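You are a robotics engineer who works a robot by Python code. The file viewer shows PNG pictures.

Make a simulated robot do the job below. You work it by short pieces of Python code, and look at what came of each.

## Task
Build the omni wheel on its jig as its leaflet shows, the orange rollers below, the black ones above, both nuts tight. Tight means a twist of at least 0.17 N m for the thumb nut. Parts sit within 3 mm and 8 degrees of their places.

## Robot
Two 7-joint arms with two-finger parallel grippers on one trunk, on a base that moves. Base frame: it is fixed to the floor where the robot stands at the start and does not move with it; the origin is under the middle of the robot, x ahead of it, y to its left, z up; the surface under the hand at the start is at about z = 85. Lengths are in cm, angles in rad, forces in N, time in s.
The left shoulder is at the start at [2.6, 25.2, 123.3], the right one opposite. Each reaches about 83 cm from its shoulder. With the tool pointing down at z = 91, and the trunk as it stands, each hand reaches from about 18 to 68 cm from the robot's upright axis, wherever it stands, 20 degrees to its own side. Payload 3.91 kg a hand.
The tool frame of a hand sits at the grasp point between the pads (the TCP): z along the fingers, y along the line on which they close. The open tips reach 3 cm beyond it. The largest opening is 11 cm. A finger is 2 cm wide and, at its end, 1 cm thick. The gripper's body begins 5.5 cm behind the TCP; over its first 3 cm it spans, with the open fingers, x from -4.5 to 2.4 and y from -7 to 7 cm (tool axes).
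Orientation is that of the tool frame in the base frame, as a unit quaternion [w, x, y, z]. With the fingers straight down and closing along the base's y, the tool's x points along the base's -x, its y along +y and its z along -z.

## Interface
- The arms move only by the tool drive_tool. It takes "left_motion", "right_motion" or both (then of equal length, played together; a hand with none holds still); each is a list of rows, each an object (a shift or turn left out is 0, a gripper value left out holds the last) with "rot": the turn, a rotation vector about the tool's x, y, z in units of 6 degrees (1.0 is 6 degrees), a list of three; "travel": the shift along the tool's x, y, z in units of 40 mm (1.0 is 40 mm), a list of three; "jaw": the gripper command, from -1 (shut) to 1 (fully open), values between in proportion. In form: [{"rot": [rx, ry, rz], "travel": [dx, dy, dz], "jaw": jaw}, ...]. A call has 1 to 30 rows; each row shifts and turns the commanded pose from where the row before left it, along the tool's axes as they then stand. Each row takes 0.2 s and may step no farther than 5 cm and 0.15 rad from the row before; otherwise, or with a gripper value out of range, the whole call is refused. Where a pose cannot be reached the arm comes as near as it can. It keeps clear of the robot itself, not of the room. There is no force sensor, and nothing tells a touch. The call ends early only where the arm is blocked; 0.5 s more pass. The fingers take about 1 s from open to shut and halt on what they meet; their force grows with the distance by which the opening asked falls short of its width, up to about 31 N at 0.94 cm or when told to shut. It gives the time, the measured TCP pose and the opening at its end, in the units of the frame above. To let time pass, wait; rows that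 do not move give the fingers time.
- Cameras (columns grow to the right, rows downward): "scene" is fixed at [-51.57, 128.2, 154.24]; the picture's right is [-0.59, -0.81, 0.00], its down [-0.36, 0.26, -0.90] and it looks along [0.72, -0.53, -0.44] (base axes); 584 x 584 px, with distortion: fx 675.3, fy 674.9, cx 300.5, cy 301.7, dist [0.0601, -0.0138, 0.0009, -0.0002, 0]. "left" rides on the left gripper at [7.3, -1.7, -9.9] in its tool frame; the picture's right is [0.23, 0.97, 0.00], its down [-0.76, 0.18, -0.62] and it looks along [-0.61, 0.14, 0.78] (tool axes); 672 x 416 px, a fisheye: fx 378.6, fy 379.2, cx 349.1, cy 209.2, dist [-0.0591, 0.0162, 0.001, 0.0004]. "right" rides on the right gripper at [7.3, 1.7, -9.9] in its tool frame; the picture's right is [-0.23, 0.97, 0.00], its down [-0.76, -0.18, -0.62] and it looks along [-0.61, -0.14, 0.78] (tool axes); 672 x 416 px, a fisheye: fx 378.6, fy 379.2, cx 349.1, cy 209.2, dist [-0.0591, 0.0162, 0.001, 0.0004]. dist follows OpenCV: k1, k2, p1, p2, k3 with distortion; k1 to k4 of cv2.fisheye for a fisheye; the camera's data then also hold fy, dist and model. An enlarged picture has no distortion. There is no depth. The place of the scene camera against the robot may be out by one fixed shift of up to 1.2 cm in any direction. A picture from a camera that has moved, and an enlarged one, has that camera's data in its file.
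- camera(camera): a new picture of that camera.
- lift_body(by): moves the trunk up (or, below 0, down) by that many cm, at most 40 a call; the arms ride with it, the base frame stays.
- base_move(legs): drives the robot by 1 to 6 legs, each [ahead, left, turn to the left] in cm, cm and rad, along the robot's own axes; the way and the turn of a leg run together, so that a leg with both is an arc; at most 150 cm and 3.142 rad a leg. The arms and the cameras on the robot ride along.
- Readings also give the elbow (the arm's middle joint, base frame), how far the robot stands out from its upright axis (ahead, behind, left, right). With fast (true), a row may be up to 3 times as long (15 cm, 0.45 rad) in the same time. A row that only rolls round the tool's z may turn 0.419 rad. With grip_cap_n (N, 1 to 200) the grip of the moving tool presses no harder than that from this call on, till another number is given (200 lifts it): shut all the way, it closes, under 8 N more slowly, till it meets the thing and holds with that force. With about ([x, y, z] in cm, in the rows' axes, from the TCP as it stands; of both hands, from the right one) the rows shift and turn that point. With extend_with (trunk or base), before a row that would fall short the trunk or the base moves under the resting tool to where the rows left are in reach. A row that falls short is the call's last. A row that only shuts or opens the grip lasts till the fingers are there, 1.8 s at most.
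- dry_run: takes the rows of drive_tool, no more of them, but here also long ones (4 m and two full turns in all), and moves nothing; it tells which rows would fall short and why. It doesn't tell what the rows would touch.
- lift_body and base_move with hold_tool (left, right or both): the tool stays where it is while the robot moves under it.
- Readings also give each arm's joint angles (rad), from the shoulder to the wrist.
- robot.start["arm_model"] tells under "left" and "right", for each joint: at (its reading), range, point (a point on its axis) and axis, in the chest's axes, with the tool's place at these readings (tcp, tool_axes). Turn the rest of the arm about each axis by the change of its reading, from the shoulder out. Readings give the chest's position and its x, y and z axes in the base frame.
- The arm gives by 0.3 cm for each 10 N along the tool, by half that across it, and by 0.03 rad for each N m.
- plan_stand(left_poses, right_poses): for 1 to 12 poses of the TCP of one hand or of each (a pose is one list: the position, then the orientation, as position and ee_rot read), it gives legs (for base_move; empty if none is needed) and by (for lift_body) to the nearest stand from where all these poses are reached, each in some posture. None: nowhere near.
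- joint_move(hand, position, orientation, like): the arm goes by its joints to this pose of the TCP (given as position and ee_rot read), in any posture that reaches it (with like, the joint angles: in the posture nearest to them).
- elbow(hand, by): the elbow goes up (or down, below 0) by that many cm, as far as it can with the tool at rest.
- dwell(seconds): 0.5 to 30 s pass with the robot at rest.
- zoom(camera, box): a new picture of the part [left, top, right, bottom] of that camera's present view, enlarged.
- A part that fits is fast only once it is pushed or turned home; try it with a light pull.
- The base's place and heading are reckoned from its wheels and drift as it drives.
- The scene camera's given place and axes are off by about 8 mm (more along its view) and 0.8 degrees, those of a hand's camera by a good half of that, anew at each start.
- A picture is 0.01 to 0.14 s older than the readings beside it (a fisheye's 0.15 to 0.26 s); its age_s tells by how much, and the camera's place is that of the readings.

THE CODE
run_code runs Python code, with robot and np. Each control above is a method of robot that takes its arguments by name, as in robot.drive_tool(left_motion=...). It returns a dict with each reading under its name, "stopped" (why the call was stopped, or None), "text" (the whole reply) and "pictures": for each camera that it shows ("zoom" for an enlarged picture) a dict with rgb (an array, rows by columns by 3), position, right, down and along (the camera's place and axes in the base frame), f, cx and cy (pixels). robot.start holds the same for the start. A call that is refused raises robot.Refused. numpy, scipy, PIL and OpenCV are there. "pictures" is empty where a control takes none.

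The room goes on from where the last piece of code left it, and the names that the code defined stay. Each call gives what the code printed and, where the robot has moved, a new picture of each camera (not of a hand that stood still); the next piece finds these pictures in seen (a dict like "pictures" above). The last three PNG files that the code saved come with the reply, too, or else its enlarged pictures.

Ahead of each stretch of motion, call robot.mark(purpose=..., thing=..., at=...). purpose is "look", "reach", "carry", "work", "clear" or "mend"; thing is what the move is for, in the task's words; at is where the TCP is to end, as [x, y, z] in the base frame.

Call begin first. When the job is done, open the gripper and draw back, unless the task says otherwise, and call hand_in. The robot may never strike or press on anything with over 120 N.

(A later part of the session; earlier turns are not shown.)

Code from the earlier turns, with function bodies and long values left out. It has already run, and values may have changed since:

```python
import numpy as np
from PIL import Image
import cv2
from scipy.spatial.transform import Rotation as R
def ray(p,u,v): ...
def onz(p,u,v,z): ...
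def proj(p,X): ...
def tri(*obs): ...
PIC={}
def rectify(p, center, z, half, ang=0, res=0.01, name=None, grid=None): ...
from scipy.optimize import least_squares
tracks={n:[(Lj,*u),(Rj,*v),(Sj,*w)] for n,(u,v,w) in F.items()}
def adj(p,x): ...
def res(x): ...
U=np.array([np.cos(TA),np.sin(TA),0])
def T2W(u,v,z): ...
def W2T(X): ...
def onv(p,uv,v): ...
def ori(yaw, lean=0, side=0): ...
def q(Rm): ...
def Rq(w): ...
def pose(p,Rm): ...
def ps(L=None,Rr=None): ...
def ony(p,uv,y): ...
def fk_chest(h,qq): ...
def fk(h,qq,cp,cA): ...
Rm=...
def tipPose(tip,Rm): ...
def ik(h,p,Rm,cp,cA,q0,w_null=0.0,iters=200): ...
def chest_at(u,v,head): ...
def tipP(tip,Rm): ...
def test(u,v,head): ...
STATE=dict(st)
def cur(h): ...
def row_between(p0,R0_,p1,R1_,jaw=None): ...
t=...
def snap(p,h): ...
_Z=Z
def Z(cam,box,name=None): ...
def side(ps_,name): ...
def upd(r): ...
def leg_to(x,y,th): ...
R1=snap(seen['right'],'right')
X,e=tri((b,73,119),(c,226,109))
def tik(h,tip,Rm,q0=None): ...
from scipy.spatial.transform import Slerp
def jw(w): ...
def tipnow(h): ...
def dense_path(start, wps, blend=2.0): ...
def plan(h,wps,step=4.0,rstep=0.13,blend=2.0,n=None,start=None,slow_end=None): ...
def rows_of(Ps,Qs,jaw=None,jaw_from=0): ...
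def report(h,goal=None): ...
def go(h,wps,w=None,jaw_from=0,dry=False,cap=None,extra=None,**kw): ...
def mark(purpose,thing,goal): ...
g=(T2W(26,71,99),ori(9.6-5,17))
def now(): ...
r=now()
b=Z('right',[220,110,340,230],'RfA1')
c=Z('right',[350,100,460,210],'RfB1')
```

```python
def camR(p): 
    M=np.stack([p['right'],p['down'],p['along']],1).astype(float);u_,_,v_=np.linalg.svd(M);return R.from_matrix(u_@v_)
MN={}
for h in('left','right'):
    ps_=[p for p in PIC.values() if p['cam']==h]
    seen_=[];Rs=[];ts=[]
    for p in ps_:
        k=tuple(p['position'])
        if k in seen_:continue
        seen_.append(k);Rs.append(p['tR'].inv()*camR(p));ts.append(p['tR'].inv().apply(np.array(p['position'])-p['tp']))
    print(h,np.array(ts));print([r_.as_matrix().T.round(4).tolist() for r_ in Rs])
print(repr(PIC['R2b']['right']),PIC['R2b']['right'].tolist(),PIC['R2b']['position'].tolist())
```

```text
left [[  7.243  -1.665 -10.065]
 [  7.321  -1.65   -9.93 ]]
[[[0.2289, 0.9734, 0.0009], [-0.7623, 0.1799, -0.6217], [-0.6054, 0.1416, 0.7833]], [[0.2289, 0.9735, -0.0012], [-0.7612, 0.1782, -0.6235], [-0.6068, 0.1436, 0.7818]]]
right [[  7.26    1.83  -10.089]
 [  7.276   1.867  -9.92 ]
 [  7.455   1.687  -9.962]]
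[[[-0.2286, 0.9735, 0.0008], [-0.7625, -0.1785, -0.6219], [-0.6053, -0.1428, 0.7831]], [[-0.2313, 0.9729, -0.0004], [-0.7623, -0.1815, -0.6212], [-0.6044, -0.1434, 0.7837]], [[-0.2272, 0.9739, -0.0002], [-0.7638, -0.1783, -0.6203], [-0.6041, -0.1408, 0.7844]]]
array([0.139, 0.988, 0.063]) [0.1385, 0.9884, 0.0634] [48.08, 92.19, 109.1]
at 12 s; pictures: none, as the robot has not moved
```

```python
def ortho(M):
    u_,_,v_=np.linalg.svd(np.array(M,float));return R.from_matrix(u_@v_)
MN={'right':(np.array([7.3,1.72,-9.93]),ortho(np.array([[-0.229,0.9734,0],[-0.7622,-0.1793,-0.622],[-0.6055,-0.1424,0.783]]).T)),
    'left':(np.array([7.3,-1.72,-9.93]),ortho(np.array([[0.229,0.9734,0],[-0.7622,0.1793,-0.622],[-0.6055,0.1424,0.783]]).T))}
DM={'left':np.zeros(6),'right':np.zeros(6)}
def mount(h,d=None):
    d=DM[h] if d is None else d
    return MN[h][0]+d[3:],R.from_rotvec(d[:3])*MN[h][1]
def withpose(p,pos,Rc):
    o=dict(p);M=Rc.as_matrix();o['position']=np.array(pos);o['right'],o['down'],o['along']=M[:,0],M[:,1],M[:,2];return o
def intool(p,d=None): return withpose(p,*mount(p['cam'],d))
def toolof(p):
    Rt=camR(p)*MN[p['cam']][1].inv();return np.array(p['position'])-Rt.apply(MN[p['cam']][0]),Rt
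def inworld(p,d=None,tool=None):
    tp,Rt=tool or toolof(p);mp,mR=mount(p['cam'],d);return withpose(p,tp+Rt.apply(mp),Rt*mR)
FO={'right':[('RfA0',-1,1,(401,110)),('RfA0',-1,-1,(504,297)),('RfB0',1,1,(133,190)),('RfB0',1,-1,(134,400)),('RfA1',-1,1,(381,210)),('RfA1',-1,-1,(459,413)),('RfB1',1,1,(257,152))],
    'left':[('LfA0',-1,1,(488,194)),('LfA0',-1,-1,(492,402)),('LfB0',1,1,(209,129)),('LfB0',1,-1,(110,316))]}
def fres(h,d,g):
    r=[]
    for n,sy,sx,uv in FO[h]:
        p=PIC[n];r+=list(proj(intool(p,d),[sx*g[0],sy*(p['w']/2+g[1]),3.0])[0]-uv)
    return np.array(r)
def f(x): return np.r_[fres('right',x[:6],x[12:]),fres('left',x[6:12],x[12:]),x[:3]/0.006,x[3:6]/0.3,x[6:9]/0.006,x[9:12]/0.3]
s=least_squares(f,np.r_[np.zeros(12),1,0.05]);print(s.x,np.round(s.fun,1))
DM['right']=s.x[:6];DM['left']=s.x[6:12];FG=s.x[12:]
a=inworld(PIC['R2b']);b=inworld(PIC['R1cor']);c=inworld(PIC['L1cor'])
X,e=tri((a,105,235),(b,263,497));print('servo tip',W2T(X),e)
X,e=tri((b,84,340),(c,246,278));print('walker FL',W2T(X),e)
X,e=tri((b,73,119),(c,226,109));print('bar',W2T(X),e)
print('bearing',W2T(onz(a,289.5,428,85.95)),'dia',np.linalg.norm(onz(a,240,432,85.95)-onz(a,339,424,85.95)))
print('yellow',W2T(onz(a,534,349,87.7)),'wall',W2T(onz(a,70,563,85.25)),W2T(onz(a,660,417,85.25)))
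print('tool by cam',W2T(toolof(PIC['R2b'])[0]),'reading',W2T(cur('right')[0]))
```

```text
[ 0.007 -0.003 -0.006  0.1    0.27  -0.222 -0.     0.001 -0.002  0.125  0.236 -0.05   0.975  0.094] [ 0.6 -1.2 -0.7 -0.7  0.6  0.5 -0.5 -2.8 -0.1 -0.8  0.3  3.5 -0.2  1.1  0.2  0.5 -0.2 -0.4  0.6 -0.4 -0.6  0.3  1.2 -0.5 -1.   0.3  0.9 -0.7 -0.1
  0.2 -0.3  0.4  0.8 -0.2]
servo tip [32.422 69.141 88.482] [0.1241337420462156, 0.12413374204620387]
walker FL [25.763 63.489 85.112] [0.12187842892510528, 0.12187842892510647]
bar [16.922 64.77  85.038] [0.12283541226621579, 0.122835412266192]
bearing [41.272 70.58  85.95 ] dia 2.2109580508574487
yellow [38.824 75.901 87.7  ] wall [44.974 64.078 85.25 ] [44.772 78.691 85.25 ]
tool by cam [ 25.193  71.169 101.645] reading [ 25.364  71.167 101.68 ]
at 12 s; pictures: none, as the robot has not moved
```

```python
def board(u0,v0,sgn,L=40):
    s,t=np.meshgrid(np.linspace(0,1,40),np.linspace(0,L,40))
    return np.array([T2W(u0+14.8*a_,v0+sgn*b_,85.3+26.5*a_) for a_,b_ in zip(s.ravel(),t.ravel())])
def wallpts(u,v0,v1):
    return np.array([T2W(u,v,z) for v in np.arange(v0,v1,0.7) for z in np.arange(85,135,0.7)])
OBS={'walker':board(25.7,63.6,-1),'batt':board(25.0,80.0,1),'wall':wallpts(44.8,55,90)}
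def boxd(P,lo,hi): 
    return np.linalg.norm(np.maximum(0,np.maximum(np.array(lo)-P,P-np.array(hi))),axis=1).min()
def segd(P,A,B):
    t=np.clip((P-A)@(B-A)/((B-A)@(B-A)),0,1);return np.linalg.norm(P-A-t[:,None]*(B-A),axis=1).min()
def clear(h,tcp,Rm,w,elbow=None):
    out={}
    for n,P in OBS.items():
        Q=Rm.inv().apply(P-tcp);sy=1 if h=='right' else -1
        d={'fing':boxd(Q,[-1,-w/2-1.7,-5.5],[1,w/2+1.7,3]),'body':boxd(Q,[-4.5,-max(5.2,w/2+1.7),-12],[2.6,max(5.2,w/2+1.7),-5.5]),
           'cam':np.linalg.norm(Q-[8.2,1.9*sy,-11],axis=1).min()-2.8,'wrist':np.linalg.norm(Q-[0,0,-19],axis=1).min()-6}
        if elbow is not None:
            Wr=tcp+Rm.apply([0,0,-19]);e=(elbow-Wr)/np.linalg.norm(elbow-Wr)
            d['fore']=min(segd(P,Wr,Wr+9*e)-4.5,segd(P,Wr+12*e,elbow)-6.5)
        k=min(d,key=d.get);out[n]=(k,round(float(d[k]),1))
    return out
def checkpath(h,Ps,Qs,w,every=1):
    x=np.array(STATE[h+'_joint angles']);cp=np.array(STATE['chest position']);cA=STATE['chest axes']
    for i in list(range(1,len(Ps),every)):
        x,e=ik(h,Ps[i],Qs[i].as_matrix(),cp,cA,x);el=fk(h,x,cp,cA)[2][3]
        print(i,round(e,3),clear(h,Ps[i],Qs[i],w,el))
gb=ori(9.6-5,18)
g1=(T2W(40.4,70.7,89.3),gb)
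Ps,Qs=go('right',[g1,(T2W(41.8,70.6,85.6),gb)],dry=True);checkpath('right',Ps,Qs,4.2)
```

```text
8 rows: every row is in reach
1 0.0 {'walker': ('fing', 5.8), 'batt': ('fing', 6.2), 'wall': ('body', 15.3)}
2 0.0 {'walker': ('fing', 4.2), 'batt': ('fing', 5.4), 'wall': ('body', 13.4)}
3 0.0 {'walker': ('body', 3.3), 'batt': ('body', 4.2), 'wall': ('body', 10.6)}
4 0.0 {'walker': ('body', 2.0), 'batt': ('body', 3.8), 'wall': ('body', 7.7)}
5 0.0 {'walker': ('body', 2.0), 'batt': ('body', 3.6), 'wall': ('body', 4.8)}
6 0.0 {'walker': ('body', 2.3), 'batt': ('body', 3.5), 'wall': ('body', 2.3)}
7 0.0 {'walker': ('wrist', 2.2), 'batt': ('wrist', 3.1), 'wall': ('body', 1.3)}
8 0.0 {'walker': ('wrist', 1.9), 'batt': ('wrist', 3.0), 'wall': ('body', 1.0)}
at 12 s; pictures: scene
```

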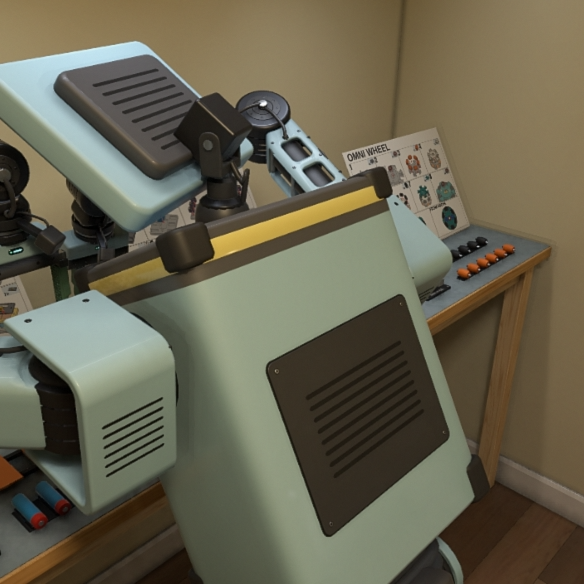

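```python
gb=ori(9.6-5,20)
g1=(T2W(40.2,70.8,89.0),gb)
mark('reach','bearing',(T2W(41.8,70.6,85.7),gb))
LOG=[]
r=go('right',[g1],step=3.5)
a=Z('right',[270,110,430,270],'R3b')
print('tool by cam',W2T(toolof(a)[0]),'reading',W2T(cur('right')[0]))
```

```text
right tip(T) [40.013 70.619 89.002] w 4.2 j [2.281, 0.073, -2.058, 1.136, -1.494, 1.093, -1.97] elbow [ 13.   48.9 118.3] err [-0.187 -0.181  0.002] rot [ 0.26 -0.05 -0.13] t 13.4
tool by cam [38.958 70.655 91.797] reading [38.986 70.698 91.82 ]
at 13 s; pictures: scene, right, 089_zoom.png
```

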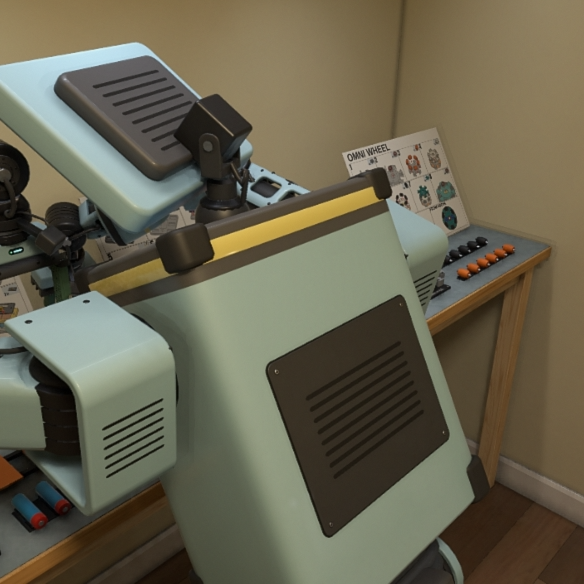

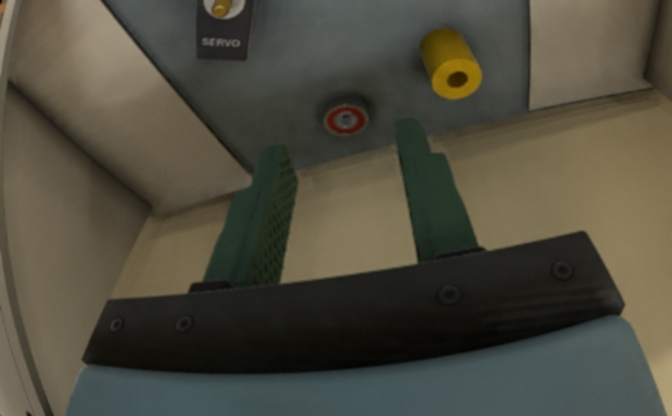

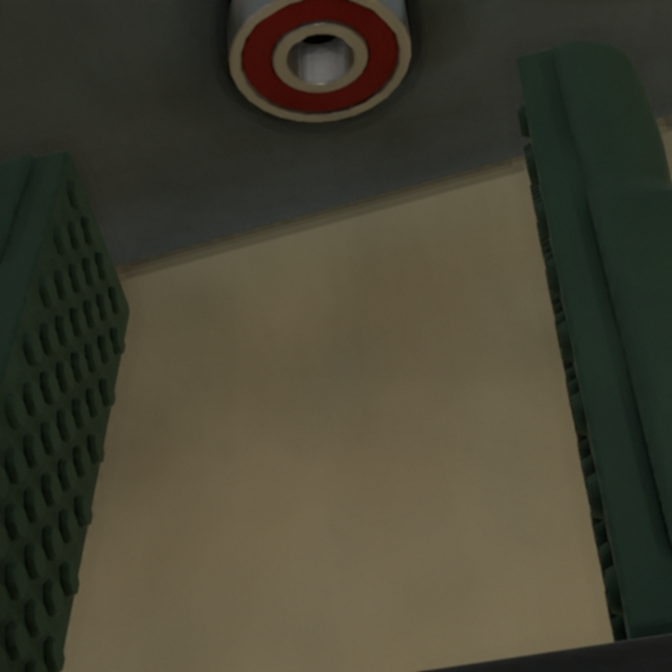

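```python
from scipy.ndimage import map_coordinates,gaussian_filter
def chan(p,kind):
    I=p['rgb'].astype(float);r_,g_,b_=I[...,0],I[...,1],I[...,2];s_=r_+g_+b_+10
    return {'gray':I.mean(2),'log':60*np.log(I.mean(2)+8),'red':200*(r_-g_)/s_,'yel':200*(g_+r_-2*b_)/s_/2,'blue':200*(b_-r_)/s_,'org':200*(r_-b_)/s_,'teal':200*(g_-r_)/s_}[kind]
def edges(p,pts,tan,kind='gray',k=8,pol=0,sig=1.2,thr=1.0):
    # pts,tan: 3D points and tangents. returns indices, found pixel, normal
    key='_c'+kind+str(sig)
    if key not in p: p[key]=gaussian_filter(chan(p,kind),sig)
    I=p[key];uv=proj(p,pts);t=proj(p,pts+0.01*tan)-uv;t/=np.linalg.norm(t,axis=1)[:,None];nn=np.stack([t[:,1],-t[:,0]],1)
    s_=np.arange(-k,k+0.01,0.25);Pq=uv[:,None,:]+s_[None,:,None]*nn[:,None,:]
    prof=sum(map_coordinates(I,[Pq[...,1]+o*t[:,None,1],Pq[...,0]+o*t[:,None,0]],order=1,mode='nearest') for o in(-1.5,0,1.5))/3
    gr=gaussian_filter(np.gradient(prof,0.25,axis=1),(0,2));sc=np.abs(gr) if pol==0 else pol*gr
    j=sc.argmax(1);H,W_=I.shape
    ok=(sc.max(1)>thr)&(j>1)&(j<len(s_)-2)&(uv[:,0]>k)&(uv[:,0]<W_-k)&(uv[:,1]>k)&(uv[:,1]<H-k)
    return np.where(ok)[0],(uv+s_[j][:,None]*nn)[ok],nn[ok]
def circ(c,r_,Rm=None,n=72,a0=0,a1=360):
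    th=np.radians(np.linspace(a0,a1,n,endpoint=False));P=np.stack([np.cos(th),np.sin(th),0*th],1);Tn=np.stack([-np.sin(th),np.cos(th),0*th],1)
    if Rm is not None:P=Rm.apply(P);Tn=Rm.apply(Tn)
    return np.array(c)+r_*P,Tn
def fit(model,x0,ks=(12,6,3),prior=None,show=None,fs=0.7):
    # model(x)-> list of (pic, pts, tan, kind, pol)
    x=np.array(x0,float)
    for k in ks:
        E=[edges(p,P,Tn,kind,k,pol) for p,P,Tn,kind,pol in model(x)]
        def f(y):
            r_=[((proj(m[0],m[1][i])-uv)*nn).sum(1) for m,(i,uv,nn) in zip(model(y),E) if len(i)]
            return np.concatenate(r_+([prior(y)] if prior else []))
        s=least_squares(f,x,loss='cauchy',f_scale=max(fs,k/6));x=s.x
    rr=s.fun;print('fit n',len(rr),'inl',int((abs(rr)<1.5).sum()),'mad',round(float(np.median(abs(rr))),2))
    if show: draw(model(x),show)
    return x
def draw(ms,name,crop=True):
    ims={}
    for m in ms:
        p=m[0];k=id(p['rgb'])
        if k not in ims: 
            I=p['rgb'].astype(float);ims[k]=np.clip(I*min(3,200/np.percentile(I,98)),0,255).astype(np.uint8)
        for u_,v_ in proj(p,m[1]):
            if abs(u_)<5000 and abs(v_)<5000: cv2.circle(ims[k],(int(round(u_*16)),int(round(v_*16))),14,(0,255,0),-1,cv2.LINE_AA,4)
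    L=list(ims.values());H=max(i.shape[0] for i in L)
    Image.fromarray(np.hstack([np.pad(i,((0,H-i.shape[0]),(0,0),(0,0))) for i in L])).save(name)
a=inworld(Z('right',[290,65,400,175],'R3b'));b=inworld(PIC['RfB1']);y3=inworld(Z('right',[395,10,505,120],'R3y'))
c0=onz(b,190,390,85.95)
def mb(x): return [(p,*circ(x[:3],x[3]),'red',0) for p in (a,b)]+[(p,*circ(x[:3],x[4]),'red',0) for p in (a,b)]
X,e=tri((a,336,336),(b,190,390));print(W2T(X),e)
def mb1(p): return lambda x:[(p,*circ([x[0],x[1],85.95],x[2]),'red',0),(p,*circ([x[0],x[1],85.95],x[3]),'red',0)]
xa=fit(mb1(a),np.r_[onz(a,340,332,85.95)[:2],0.95,0.55],ks=(20,8,3),show='f1.png');xb=fit(mb1(b),np.r_[c0[:2],0.95,0.55],show='f2.png')
print(W2T(np.r_[xa[:2],85.95]),xa[2:],W2T(np.r_[xb[:2],85.95]),xb[2:])
X,e=tri((a,*proj(a,np.r_[xa[:2],85.95])[0]),(b,*proj(b,np.r_[xb[:2],85.95])[0]));print(W2T(X),e)
```

```text
[39.6   70.818 87.411] [0.03417452192049229, 0.03417452192046112]
fit n 39 inl 32 mad 0.6
fit n 144 inl 144 mad 0.25
[41.005 70.551 85.95 ] [0.836 0.651] [41.287 70.567 85.95 ] [0.921 0.581]
[39.911 70.785 87.143] [0.05250999628144911, 0.0525099962814408]
at 13 s; pictures: f1.png, f2.png
```

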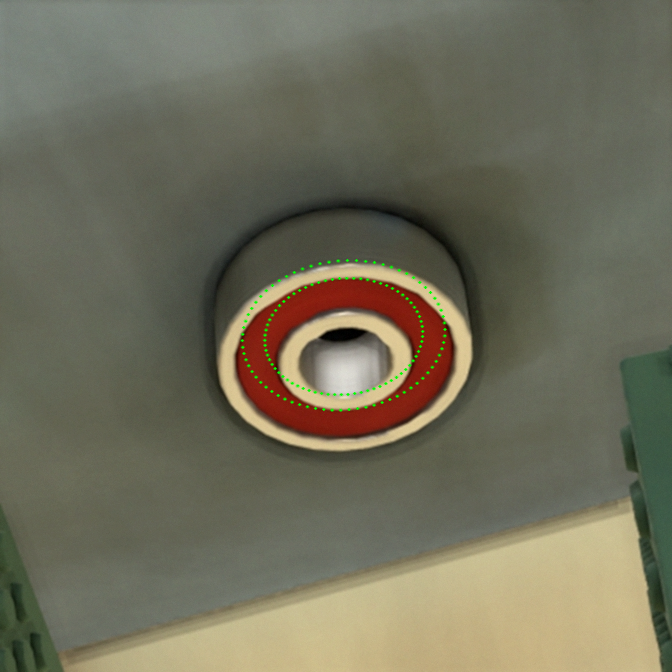

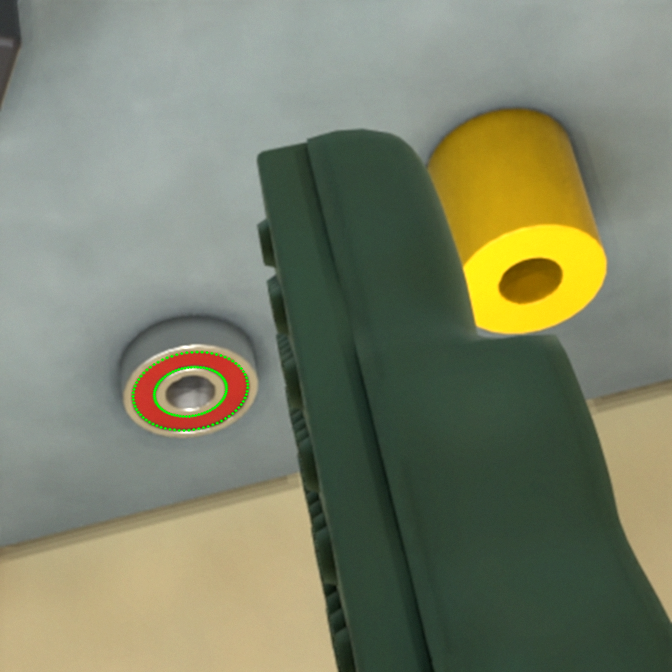

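```python
xa=fit(mb1(a),np.r_[onz(a,345,360,85.95)[:2],0.92,0.58],ks=(10,5,3))
print(W2T(np.r_[xa[:2],85.95]),xa[2:])
def mo(p,z): return lambda x:[(p,*circ([x[0],x[1],z],x[2],R.from_euler('z',9.6,degrees=True),a0=-80,a1=80),'gray',0)]
# size ratio -> true ring radius and distance
ca=np.r_[xa[:2],85.95];cb=np.r_[xb[:2],85.95]
def f(x):
    r_=[]
    for p,c_,rr in((a,ca,xa[2:]),(b,cb,xb[2:])):
        o=np.array(p['position']);s_=x[3]/rr.sum();r_+=list(o+(c_-o)*s_-x[:3])
    return r_
s=least_squares(f,np.r_[ca,1.5]);print('bearing top',W2T(s.x[:3]),s.x[3],s.fun)
def my(p,z): return lambda x:[(p,*circ([x[0],x[1],z],x[2]),'gray',0),(p,*circ([x[0],x[1],z],x[3]),'gray',0)]
side([y3],'y.png')
ya=fit(my(y3,87.7),np.r_[T2W(38.82,75.9,0)[:2],1.02,0.43],ks=(20,10,5,3),show='f1.png');yb=fit(my(b,87.7),np.r_[T2W(38.82,75.9,0)[:2],1.02,0.43],ks=(8,5,3))
print(W2T(np.r_[ya[:2],87.7]),ya[2:],W2T(np.r_[yb[:2],87.7]),yb[2:])
X,e=tri((y3,*proj(y3,np.r_[ya[:2],87.7])[0]),(b,*proj(b,np.r_[yb[:2],87.7])[0]));print(W2T(X),e)
sv=inworld(Z('right',[165,0,275,110],'R3s'));side([sv],'s.png')
```

```text
fit n 144 inl 132 mad 0.49
[41.253 70.484 85.95 ] [0.901 0.576]
bearing top [41.689 70.446 85.547] 1.5261659419763145 [-0.008 -0.067 -0.023  0.008  0.067  0.023]
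fit n 142 inl 139 mad 0.26
fit n 131 inl 131 mad 0.23
[38.776 75.713 87.7  ] [1.04  0.439] [38.813 75.898 87.7  ] [1.064 0.445]
[39.413 75.896 87.076] [0.0736965649847124, 0.07369656498468706]
at 13 s; pictures: y.png, f1.png, s.png
```

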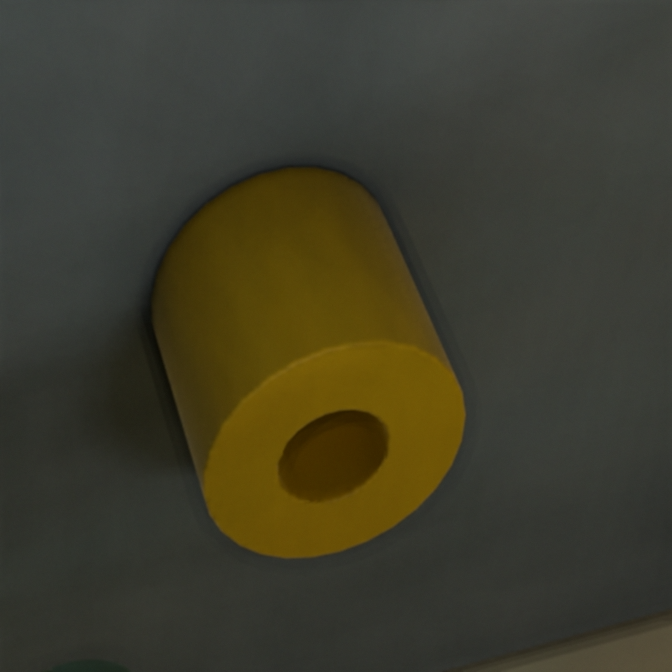

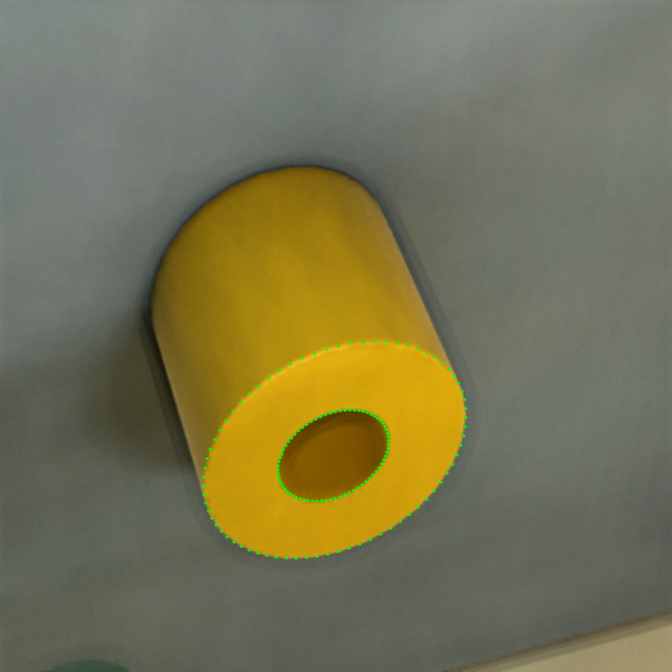

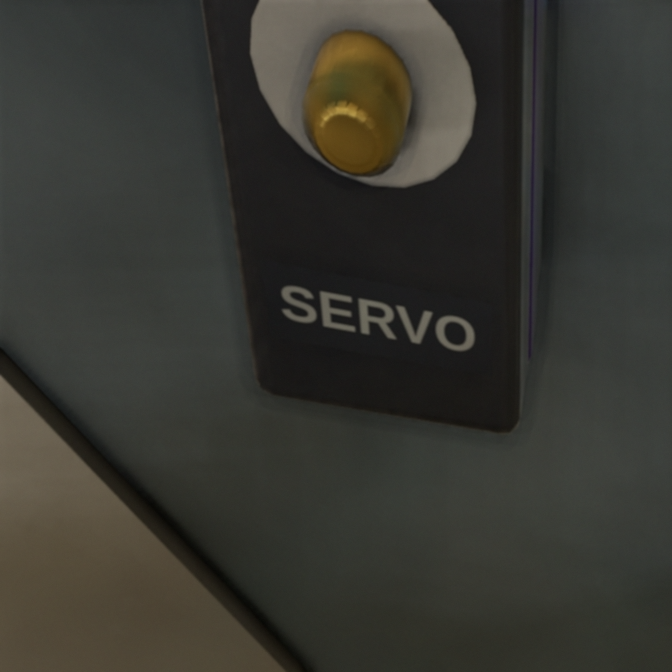

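```python
def stopkey(p): return (p['cam'],)+tuple(np.round(p['position'],2))
def px_of(p,X): return tuple(proj(p,X)[0])
TRK={n:[(p,u_,v_) for p,u_,v_ in t if p['cam']!='scene'] for n,t in tracks.items()}
TRK={n:t for n,t in TRK.items() if len(t)>1}
TRK['servo']=[(PIC['R1cor'],263,497),(PIC['R2b'],105,235),(PIC['R3s'],349,143)]
TRK['wFL']=[(PIC['R1cor'],84,340),(PIC['L1cor'],246,278)]
TRK['bar']=[(PIC['R1cor'],73,119),(PIC['L1cor'],226,109)]
TRK['servoCorner']=[(PIC['R1cor'],252,532),(PIC['R2b'],123,315),(PIC['R3s'],518,431)]
TRK['servoCorner2']=[(PIC['R1cor'],211,522),(PIC['R2b'],23,299),(PIC['R3s'],259,390)]
TRK['servoO']=[(PIC['R2b'],112,283),(PIC['R3s'],459,334)]
TRK['bear']=[(PIC['RfB1'],*px_of(b,cb)),(PIC['R3b'],*px_of(a,ca))]
TRK['yel']=[(PIC['RfB1'],*px_of(b,np.r_[yb[:2],87.7])),(PIC['R3y'],*px_of(y3,np.r_[ya[:2],87.7]))]
def bundle(TRK,sp=0.06,sr=0.002,extra=None,verbose=True):
    keys=sorted({stopkey(p) for t in TRK.values() for p,_,_ in t});names=list(TRK)
    X0=[tri(*[(inworld(p),u_,v_) for p,u_,v_ in TRK[n]])[0] for n in names]
    tools={stopkey(p):toolof(p) for t in TRK.values() for p,_,_ in t}
    nk=len(keys)
    def un(x): return {'right':x[:6],'left':x[6:12]},x[12:14],x[14:14+6*nk].reshape(nk,6),x[14+6*nk:].reshape(-1,3)
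    def f(x):
        d,g,e,X=un(x);r_=[fres('right',d['right'],g)/1.2,fres('left',d['left'],g)/1.2,x[:3]/0.006,x[3:6]/0.3,x[6:9]/0.006,x[9:12]/0.3,(e[:,:3]/sr).ravel(),(e[:,3:]/sp).ravel()]
        cams={}
        for i,k in enumerate(keys):
            tp,Rt=tools[k];mp,mR=mount(k[0],d[k[0]]);Rt=R.from_rotvec(e[i,:3])*Rt
            cams[k]=(tp+e[i,3:]+Rt.apply(mp),(Rt*mR).as_matrix())
        for j,n in enumerate(names):
            for p,u_,v_ in TRK[n]:
                o,M=cams[stopkey(p)];c_=M.T@(X[j]-o)
                r_.append((np.array([p['f']*c_[0]/c_[2]+p['cx']-u_,p['f']*c_[1]/c_[2]+p['cy']-v_]))/1.5)
        if extra: r_.append(extra(dict(zip(names,X)),cams))
        return np.concatenate(r_)
    x0=np.r_[DM['right'],DM['left'],FG,np.zeros(6*nk),np.ravel(X0)]
    s=least_squares(f,x0,loss='soft_l1',f_scale=2);d,g,e,X=un(s.x)
    if verbose:
        print('cost',round(s.cost,1),'n',len(s.fun)-len(x0),'R',d['right'],'L',d['left'],g)
        for k,ee in zip(keys,e):print(k[0],np.array(k[1:]),ee[:3].round(4),ee[3:])
        for n,x_ in zip(names,X):print(n,W2T(x_))
    return d,g,dict(zip(keys,e)),dict(zip(names,X))
d,g,E_,XX=bundle(TRK)
def outer(p,z): return lambda x:[(p,*circ([x[0],x[1],z],x[2],R.from_euler('z',9.6,degrees=True),a0=-90,a1=90),'gray',0)]
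for p,x_ in((a,xa),(b,xb)):
    print(fit(lambda x:outer(p,85.95)([x_[0],x_[1],x[0]]),[1.09],ks=(5,3)))
```

```text
cost 21.2 n 44 R [ 0.01  -0.003 -0.004  0.098  0.327 -0.218] L [-0.001 -0.002 -0.002  0.165  0.229 -0.035] [0.976 0.097]
left [ 23.59  18.05 131.63] [ 0.     0.001 -0.001] [-0.028  0.001 -0.012]
left [ 26.33 106.7  121.56] [-0.    -0.002  0.001] [0.033 0.011 0.018]
right [ 28.16  -6.95 119.29] [-0.    -0.001  0.   ] [ 0.028 -0.001  0.012]
right [ 35.26  82.82 119.2 ] [-0.001 -0.001 -0.002] [ 0.01  -0.054  0.016]
right [ 48.08  92.19 109.1 ] [-0.     0.001 -0.   ] [-0.029 -0.005 -0.044]
right [61.27 93.94 98.59] [ 0.001  0.    -0.   ] [-0.013  0.047  0.008]
scrFR [-4.225 -4.14  85.414]
scrFL [-4.323  4.693 85.431]
tipR [ 0.111 -2.059 93.064]
tipL [ 0.056  2.649 93.057]
baseR [ 0.11  -2.083 88.931]
baseL [ 0.113  2.627 88.88 ]
holeF [-2.097  0.297 88.829]
bore [ 0.065  0.316 88.863]
or0 [ -5.543 -11.701  86.191]
or1 [ -5.504 -16.209  86.212]
servo [32.738 68.968 88.158]
wFL [26.112 63.262 84.856]
bar [17.144 64.6   84.852]
servoCorner [35.431 68.452 87.264]
servoCorner2 [34.364 66.824 87.355]
servoO [34.458 68.557 87.43 ]
bear [41.671 70.425 85.516]
yel [39.213 75.862 87.231]
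fit n 72 inl 72 mad 0.73
[1.07]
fit n 68 inl 64 mad 0.01
[1.079]
at 13 s; pictures: none, as the robot has not moved
```

```python
DM.update(d);FG=g;ZT=84.87
POSE={}
def refresh(h):
    p=robot.camera(camera=h)['pictures'][h];p['cam']=h;p['w']=STATE[h+'_width'];POSE[h]=toolof(p);return p
def cur(h):
    refresh(h);return POSE[h]
def reading(h): return np.array(STATE[h+'_position'],float),Rq(STATE[h+'_ee_rot'])
def Zat(h,X,name=None,size=112,pic=None):
    p=inworld(pic or refresh(h));u_,v_=proj(p,X)[0]
    l=np.clip(u_-size/2,0,672-size);t=np.clip(v_-size/2,0,416-size)
    z=_Z(h,[l,t,l+size,t+size],name);z['w']=STATE[h+'_width'];return inworld(z)
RO,RI=0.927,0.592
def bearing_model(p,Rm=None): return lambda x:[(p,*circ(x[:3],RO,Rm),'red',0),(p,*circ(x[:3],RI,Rm),'red',0)]
a=inworld(PIC['R3b']);xb3=fit(bearing_model(a),T2W(41.62,70.45,85.57),ks=(12,5,3));print(W2T(xb3))
gb=cur('right')[1];fw=-gb.apply([1,0,0]);fw[2]=0;fw/=np.linalg.norm(fw)
gb=ori(9.6-5,20)
def bearing_goal(top,Rm,zc=0.22,xo=0.45):
    ex=Rm.apply([1,0,0]);tip=np.array(top)-xo*ex;tip[2]=top[2]-0.7+zc+abs(ex[2])*1.0;return tip,Rm
g2=bearing_goal(xb3,gb);print(W2T(g2[0]))
Ps,Qs=plan('right',[g2]);print(clear('right',Ps[-1]-0.45*U,Qs[-1],4.2))
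mark('reach','bearing',g2)
r=go('right',[(g2[0]+np.array([0,0,1.2])-0.15*U,gb),g2],step=1.5,w=3.4)
a=Zat('right',xb3,'R4b');xb4=fit(bearing_model(a),xb3,ks=(15,6,3),show='f1.png');print(W2T(xb4))
t,Rm=tipnow('right');print('corner above table',(t+Rm.apply([1,0,0]))[2]-(xb4[2]-0.7),'bearing in tool',Rm.inv().apply(xb4-t))
```

```text
fit n 144 inl 133 mad 0.5
[41.606 70.39  85.586]
[42.027 70.353 85.448]
{'walker': ('wrist', 1.9), 'batt': ('wrist', 3.3), 'wall': ('body', 1.5)}
right tip(T) [41.958 70.343 85.35 ] w 3.45 j [2.185, 0.023, -2.061, 0.972, -1.496, 1.07, -2.061] elbow [ 13.3  50.5 114.8] err [-0.07  -0.01  -0.098] rot [-0.28  0.26 -0.09] t 14.6
Traceback (most recent call last):
  File "code32", line 24, in <module>
    a=Zat('right',xb3,'R4b');xb4=fit(bearing_model(a),xb3,ks=(15,6,3),show='f1.png');print(W2T(xb4))
                                 ~~~^^^^^^^^^^^^^^^^^^^^^^^^^^^^^^^^^^^^^^^^^^^^^^^^
  File "code29", line 29, in fit
    s=least_squares(f,x,loss='cauchy',f_scale=max(fs,k/6));x=s.x
  File "code29", line 28, in f
    return np.concatenate(r_+([prior(y)] if prior else []))
           ~~~~~~~~~~~~~~^^^^^^^^^^^^^^^^^^^^^^^^^^^^^^^^^^
ValueError: need at least one array to concatenate
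at 15 s; pictures: scene, right, 100_zoom.png
```

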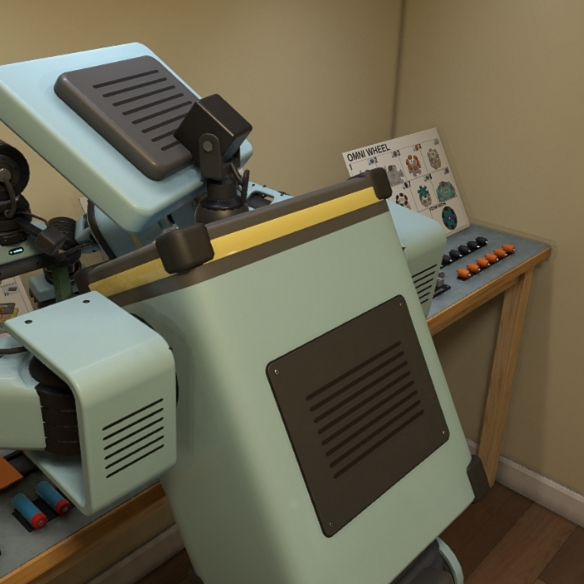

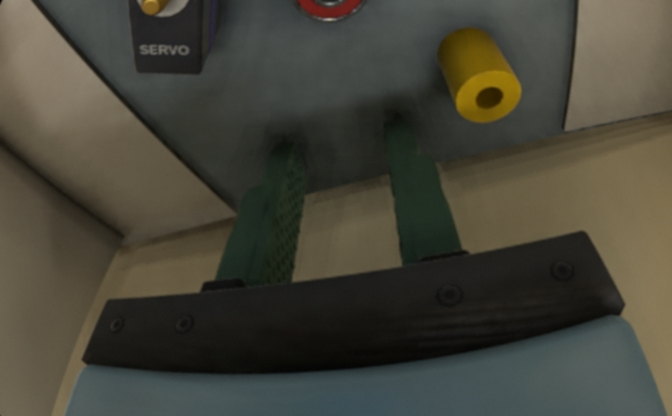

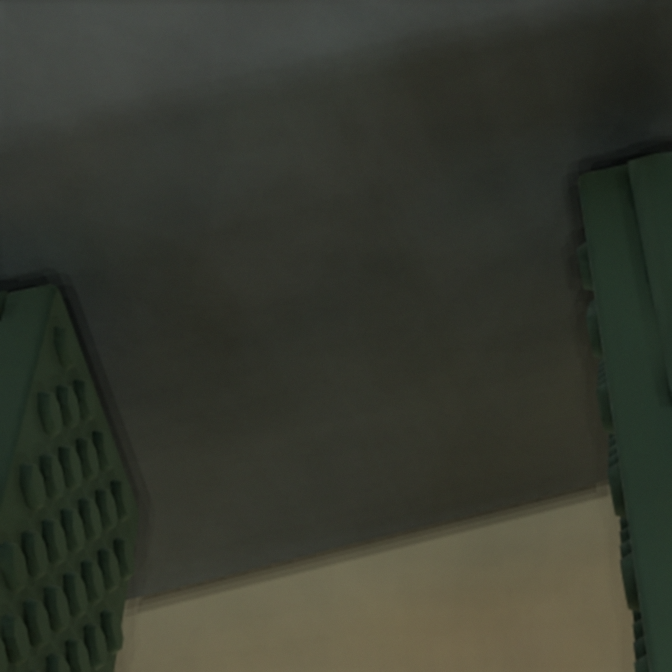

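```python
p=refresh('right');side([p],'full.png')
a=inworld(Z('right',[275,0,385,110],'R4b'))
print(W2T(onz(inworld(p),330,0,85.57)))
y4=Zat('right',T2W(39.2,75.86,87.2),'R4y')
ya=fit(lambda x:[(y4,*circ(x[:3],1.085),'gray',0),(y4,*circ(x[:3],0.457),'gray',0)],T2W(39.2,75.8,87.2),ks=(20,10,5,3));print(W2T(ya))
side([a,y4],'s.png')
```

```text
[35.266 72.112 85.57 ]
fit n 141 inl 132 mad 0.39
[39.004 75.858 87.104]
at 15 s; pictures: full.png, s.png
```

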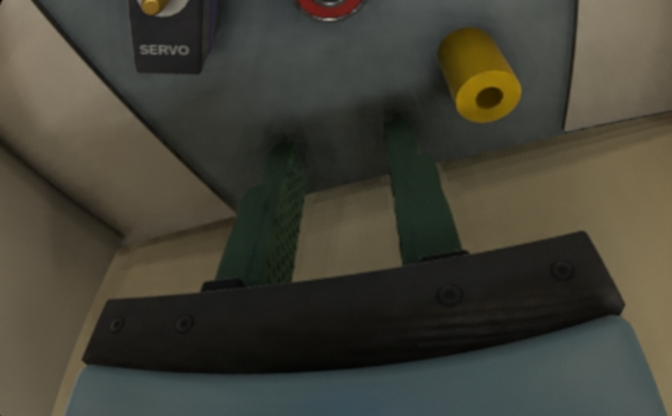

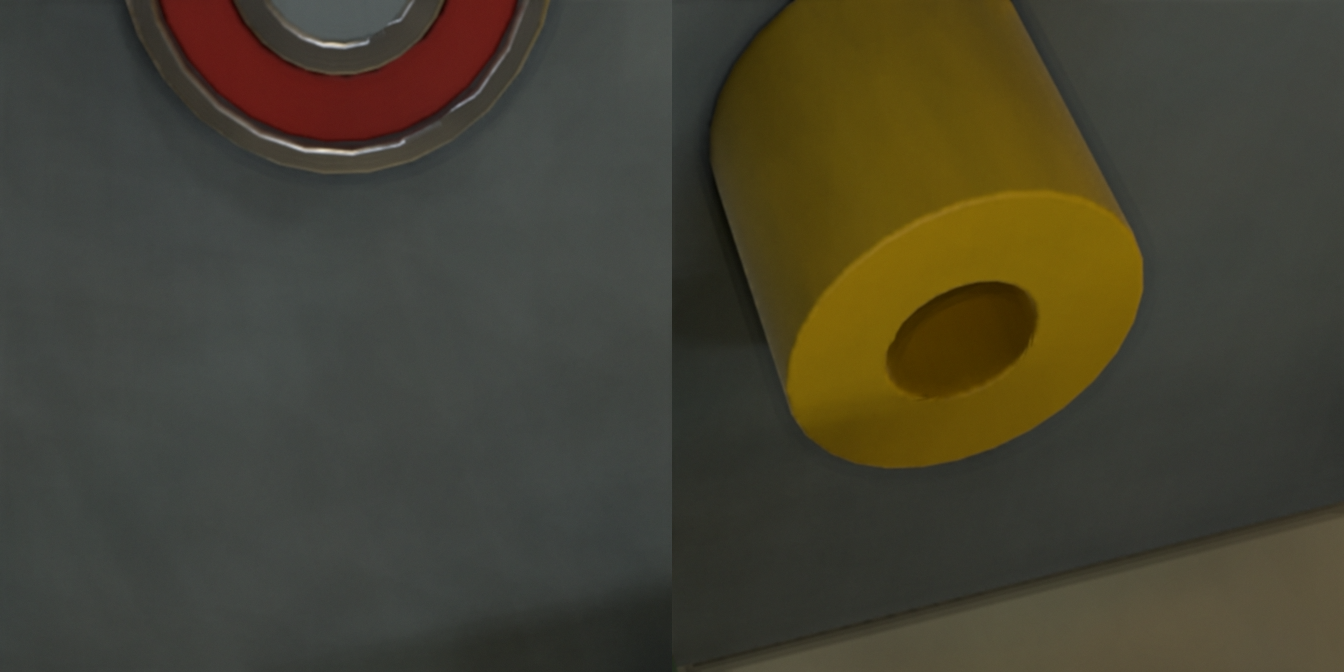

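```python
xb4=fit(lambda x:[(a,*circ([x[0],x[1],85.55],r_),'red',0) for r_ in(RO,RI)],T2W(35.2,72.1,0)[:2],ks=(40,20,8,3),show='f1.png');xb4=np.r_[xb4,85.55];print(W2T(xb4))
gb=ori(9.6+22,0)
t,Rm=tipnow('right')
g1=(xb4+np.array([0,0,2.6]),gb)
wp=[(t+np.array([0,0,2.6])-1.5*U,Rm),g1]
Ps,Qs=go('right',wp,dry=True,step=3);checkpath('right',Ps-0.4*U,Qs,3.4)
```

```text
fit n 12 inl 10 mad 0.63
[35.176 71.945 85.55 ]
6 rows: every row is in reach
1 0.0 {'walker': ('body', 2.2), 'batt': ('wrist', 3.5), 'wall': ('body', 2.1)}
2 0.0 {'walker': ('body', 2.1), 'batt': ('body', 3.9), 'wall': ('body', 3.5)}
3 0.0 {'walker': ('body', 2.0), 'batt': ('body', 3.8), 'wall': ('body', 3.7)}
4 0.0 {'walker': ('body', 2.0), 'batt': ('body', 3.4), 'wall': ('body', 3.7)}
5 0.0 {'walker': ('body', 2.2), 'batt': ('body', 2.8), 'wall': ('body', 3.8)}
6 0.0 {'walker': ('body', 2.6), 'batt': ('body', 2.2), 'wall': ('body', 3.9)}
at 15 s; pictures: scene, f1.png
```

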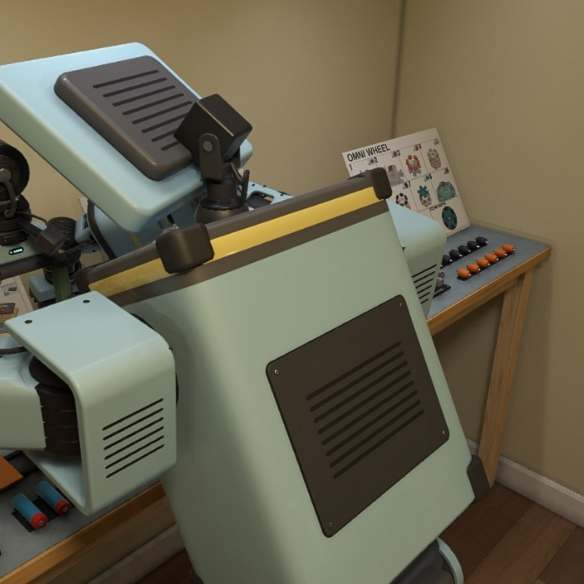

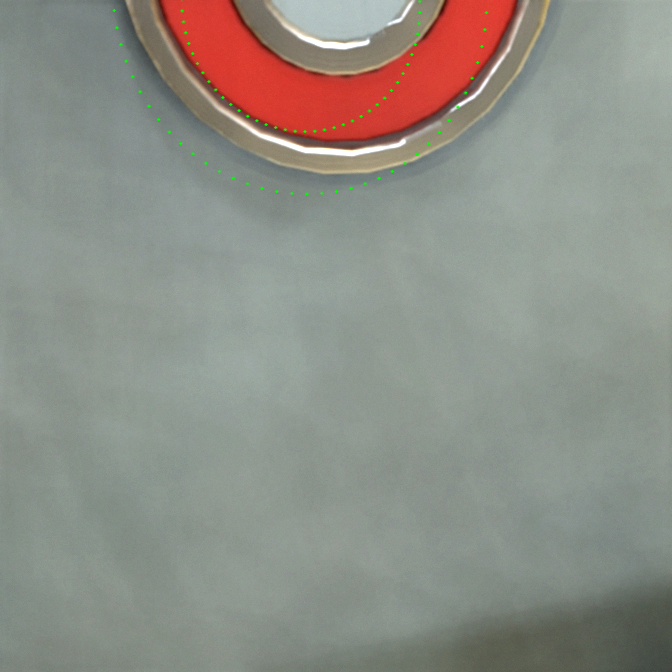

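```python
def bearing_model(p,Rm=None): return lambda x:[(p,*circ(x[:3],RO,Rm),'red',1),(p,*circ(x[:3],RI,Rm),'red',-1)]
x_=fit(lambda x:bearing_model(a)(np.r_[x,85.55]),T2W(34.95,72.15,0)[:2],ks=(20,8,3));xb4=np.r_[x_,85.55];print(W2T(xb4))
g1=(xb4+np.array([0,0,2.8]),gb)
wp=[(t+np.array([0,0,2.8])-1.5*U,Rm),g1]
mark('mend','bearing',g1)
r=go('right',wp,step=3)
a=Zat('right',xb4,'R5b');xb5=fit(bearing_model(a),xb4,ks=(25,10,5,3),show='f1.png');print(W2T(xb5))
```

```text
fit n 52 inl 46 mad 0.54
[34.969 72.217 85.55 ]
right tip(T) [34.891 72.462 88.342] w 3.45 j [2.183, 0.012, -1.904, 0.92, -1.262, 1.384, -2.658] elbow [ 13.4  51.  115.3] err [-0.077  0.245 -0.008] rot [0.31 0.17 0.05] t 16.4
fit n 7 inl 7 mad 0.36
[32.495 71.838 91.464]
at 16 s; pictures: scene, right, f1.png
```

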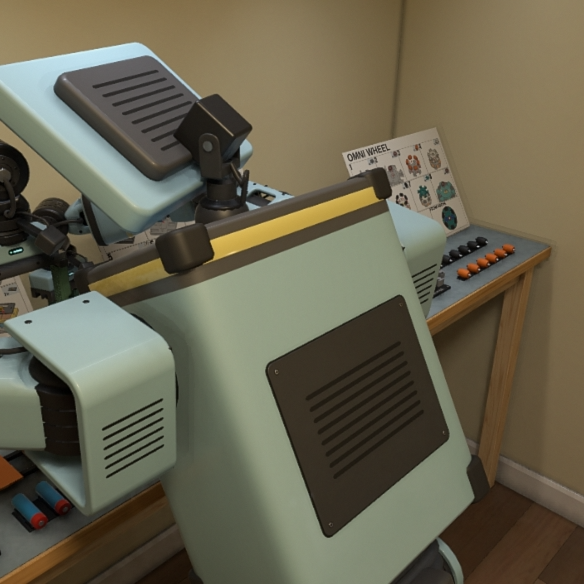

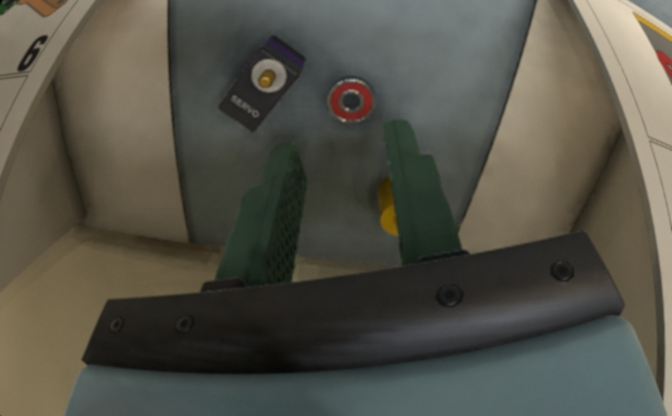

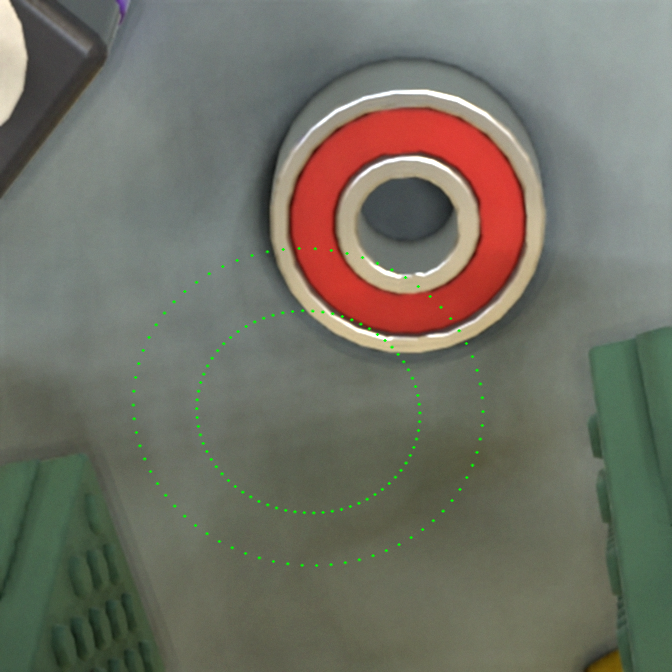

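```python
def blob(p,kind,thr,near=None,minA=200):
    I=gaussian_filter(chan(p,kind),1.5);n,lab,stt,cen=cv2.connectedComponentsWithStats((I>thr).astype(np.uint8))
    c=[(i,cen[i]) for i in range(1,n) if stt[i,4]>minA]
    near=np.array(near if near is not None else (336,336));i,cc=min(c,key=lambda t:np.linalg.norm(t[1]-near))
    s_=stt[i];return np.array([s_[0]+s_[2]/2,s_[1]+s_[3]/2]),s_
def find_bearing(p,z,Rm=None,show='f1.png',fixz=False):
    uv,s_=blob(p,'red',50);c_=onz(p,*uv,z)
    x=fit(lambda x:bearing_model(p,Rm)(np.r_[x,z]),c_[:2],ks=(15,6));x=np.r_[x,z]
    return x if fixz else fit(bearing_model(p,Rm),x,ks=(8,3),show=show)
x1=find_bearing(a,85.55);print(W2T(x1))
import time;time.sleep(1.0)
a2=Zat('right',x1,'R5b');x2=find_bearing(a2,85.55);print(W2T(x2))
s5=Zat('right',XX['servo'],'R5s');side([s5],'s.png');print(proj(s5,[XX[k] for k in('servo','servoCorner','servoCorner2','servoO')]))
```

```text
fit n 144 inl 96 mad 1.06
fit n 135 inl 93 mad 0.77
[33.73  72.585 85.664]
fit n 144 inl 96 mad 1.01
fit n 132 inl 94 mad 0.77
[33.723 72.588 85.69 ]
[[367.421 371.419]
 [325.791 625.895]
 [121.461 487.64 ]
 [333.296 533.156]]
at 16 s; pictures: f1.png, s.png
```

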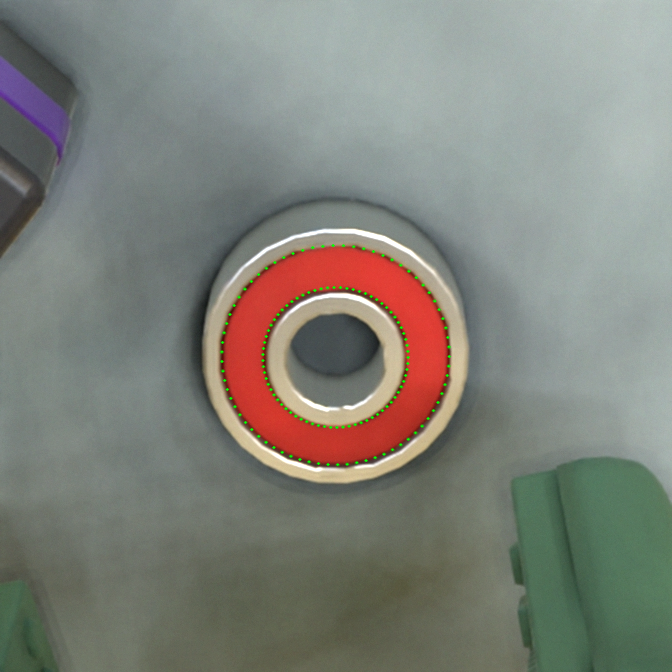

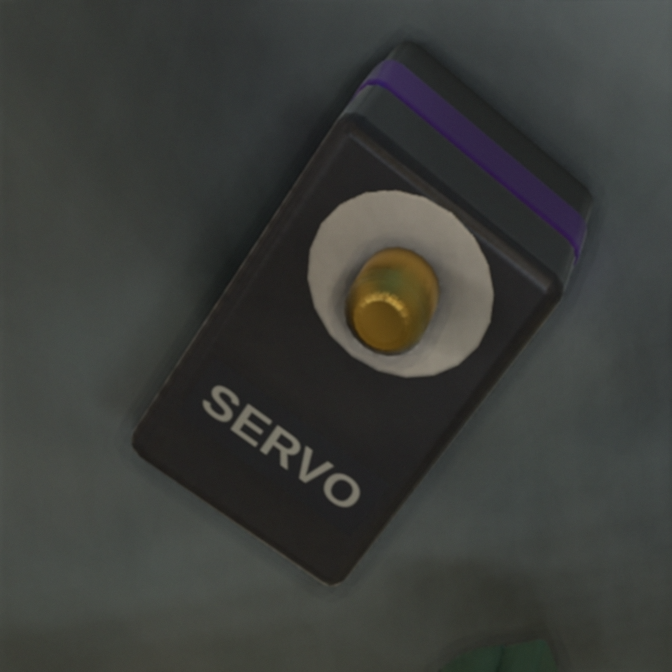

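```python
def bearing_model(p,Rm=None): return lambda x:[(p,*circ(x[:3],RO+(x[3] if len(x)>3 else 0),Rm),'red',1),(p,*circ(x[:3],RI-(x[3] if len(x)>3 else 0),Rm),'red',-1)]
def find_bearing(p,z,Rm=None,show='f1.png',near=None):
    uv,s_=blob(p,'red',50,near);c_=onz(p,*uv,z)
    x=fit(lambda x:bearing_model(p,Rm)(np.r_[x,z]),c_[:2],ks=(15,6));x=np.r_[x,z,0]
    x=fit(bearing_model(p,Rm),x,ks=(8,3),show=show);print('bias',x[3]);return x[:3]
TRK['servo'].append((PIC['R5s'],379,320));TRK['servoCorner'].append((PIC['R5s'],337,588));TRK['servoCorner2'].append((PIC['R5s'],131,447));TRK['servoO'].append((PIC['R5s'],342,490))
TRK['yel'].append((PIC['R4y'],*px_of(y4,ya)))
d,g,E_,XX=bundle(TRK);DM.update(d);FG=g
a2=inworld(PIC['R5b']);x2=find_bearing(a2,85.55);print(W2T(x2))
for n in('R3b',):
    print(W2T(find_bearing(inworld(PIC[n]),85.55,show=None)))
```

```text
cost 31.9 n 54 R [ 0.009  0.001 -0.004  0.051  0.312 -0.261] L [-0.     0.001 -0.002  0.142  0.232 -0.057] [0.975 0.099]
left [ 23.59  18.05 131.63] [ 0.     0.001 -0.001] [-0.031 -0.    -0.011]
left [ 26.33 106.7  121.56] [-0.    -0.001  0.001] [0.03  0.01  0.015]
right [ 28.16  -6.95 119.29] [-0.    -0.001  0.   ] [0.031 0.    0.011]
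right [ 35.26  82.82 119.2 ] [-0.001 -0.001 -0.001] [ 0.013 -0.038  0.02 ]
right [ 48.08  92.19 109.1 ] [-0.001  0.002 -0.   ] [-0.072 -0.018 -0.091]
right [ 60.27  91.73 101.28] [-0.  0. -0.] [ 0.166 -0.014  0.027]
right [61.27 93.94 98.59] [0. 0. 0.] [-0.207  0.025 -0.031]
right [63.33 94.13 95.05] [ 0.  0. -0.] [0.028 0.035 0.043]
scrFR [-4.333 -4.123 85.461]
scrFL [-4.434  4.698 85.493]
tipR [ 0.024 -2.05  93.079]
tipL [-0.032  2.653 93.08 ]
baseR [ 0.009 -2.072 88.958]
baseL [ 0.009  2.633 88.914]
holeF [-2.197  0.307 88.865]
bore [-0.038  0.325 88.894]
or0 [ -5.646 -11.676  86.23 ]
or1 [ -5.608 -16.18   86.25 ]
servo [32.492 69.013 88.246]
wFL [25.955 63.332 84.912]
bar [17.025 64.655 84.912]
servoCorner [35.16  68.515 87.366]
servoCorner2 [34.112 66.897 87.451]
servoO [34.215 68.591 87.484]
bear [41.36  70.466 85.575]
yel [38.96  75.866 87.248]
fit n 144 inl 95 mad 1.04
fit n 144 inl 140 mad 0.28
bias 0.010120938948804808
[33.767 72.595 85.562]
fit n 144 inl 136 mad 0.52
fit n 144 inl 138 mad 0.55
bias -0.0003256696899662984
[41.606 70.39  85.563]
at 16 s; pictures: f1.png
```

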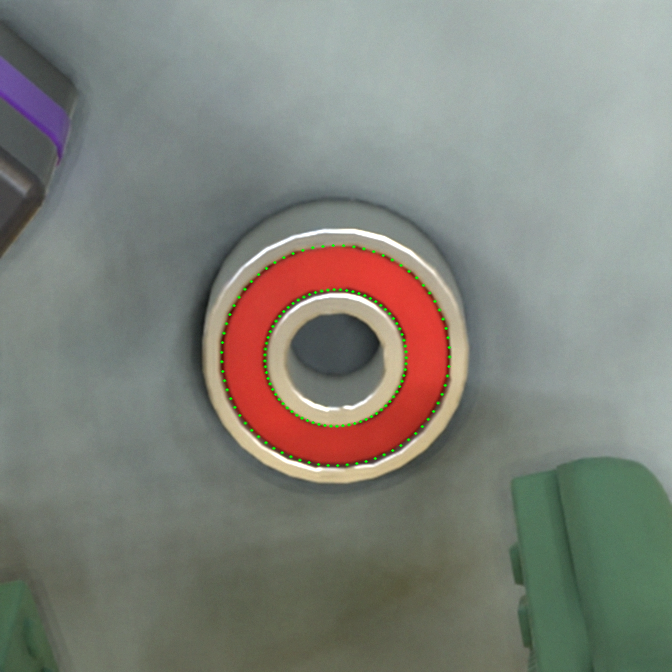

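```python
s5=inworld(PIC['R5s'])
for yaw in (22,30,35):
    gb=ori(9.6+yaw,0)
    A_=gb.inv().apply(onz(s5,565,292,87.4)-x2);B_=gb.inv().apply(onz(s5,337,588,87.4)-x2);print(yaw,A_,B_,[A_[1]+(B_[1]-A_[1])*(x_-A_[0])/(B_[0]-A_[0]) for x_ in(1,0,-1)],clear('right',x2+[0,0,2.6],gb,3.0))
```

```text
22 [ 2.323 -1.529 -1.838] [ 0.387 -4.181 -1.838] [np.float64(-3.3411181155634946), np.float64(-4.7105443265839), np.float64(-6.079970537604305)] {'walker': ('body', 3.2), 'batt': ('body', 1.8), 'wall': ('body', 4.9)}
30 [ 2.513 -1.191 -1.838] [ 0.965 -4.087 -1.838] [np.float64(-4.020694596105249), np.float64(-5.890530903699549), np.float64(-7.760367211293849)] {'walker': ('body', 3.2), 'batt': ('body', 1.4), 'wall': ('body', 4.5)}
35 [ 2.608 -0.967 -1.838] [ 1.317 -3.987 -1.838] [np.float64(-4.729384323874801), np.float64(-7.069532998833067), np.float64(-9.409681673791333)] {'walker': ('body', 3.3), 'batt': ('body', 1.1), 'wall': ('body', 4.4)}
at 16 s; pictures: none, as the robot has not moved
```

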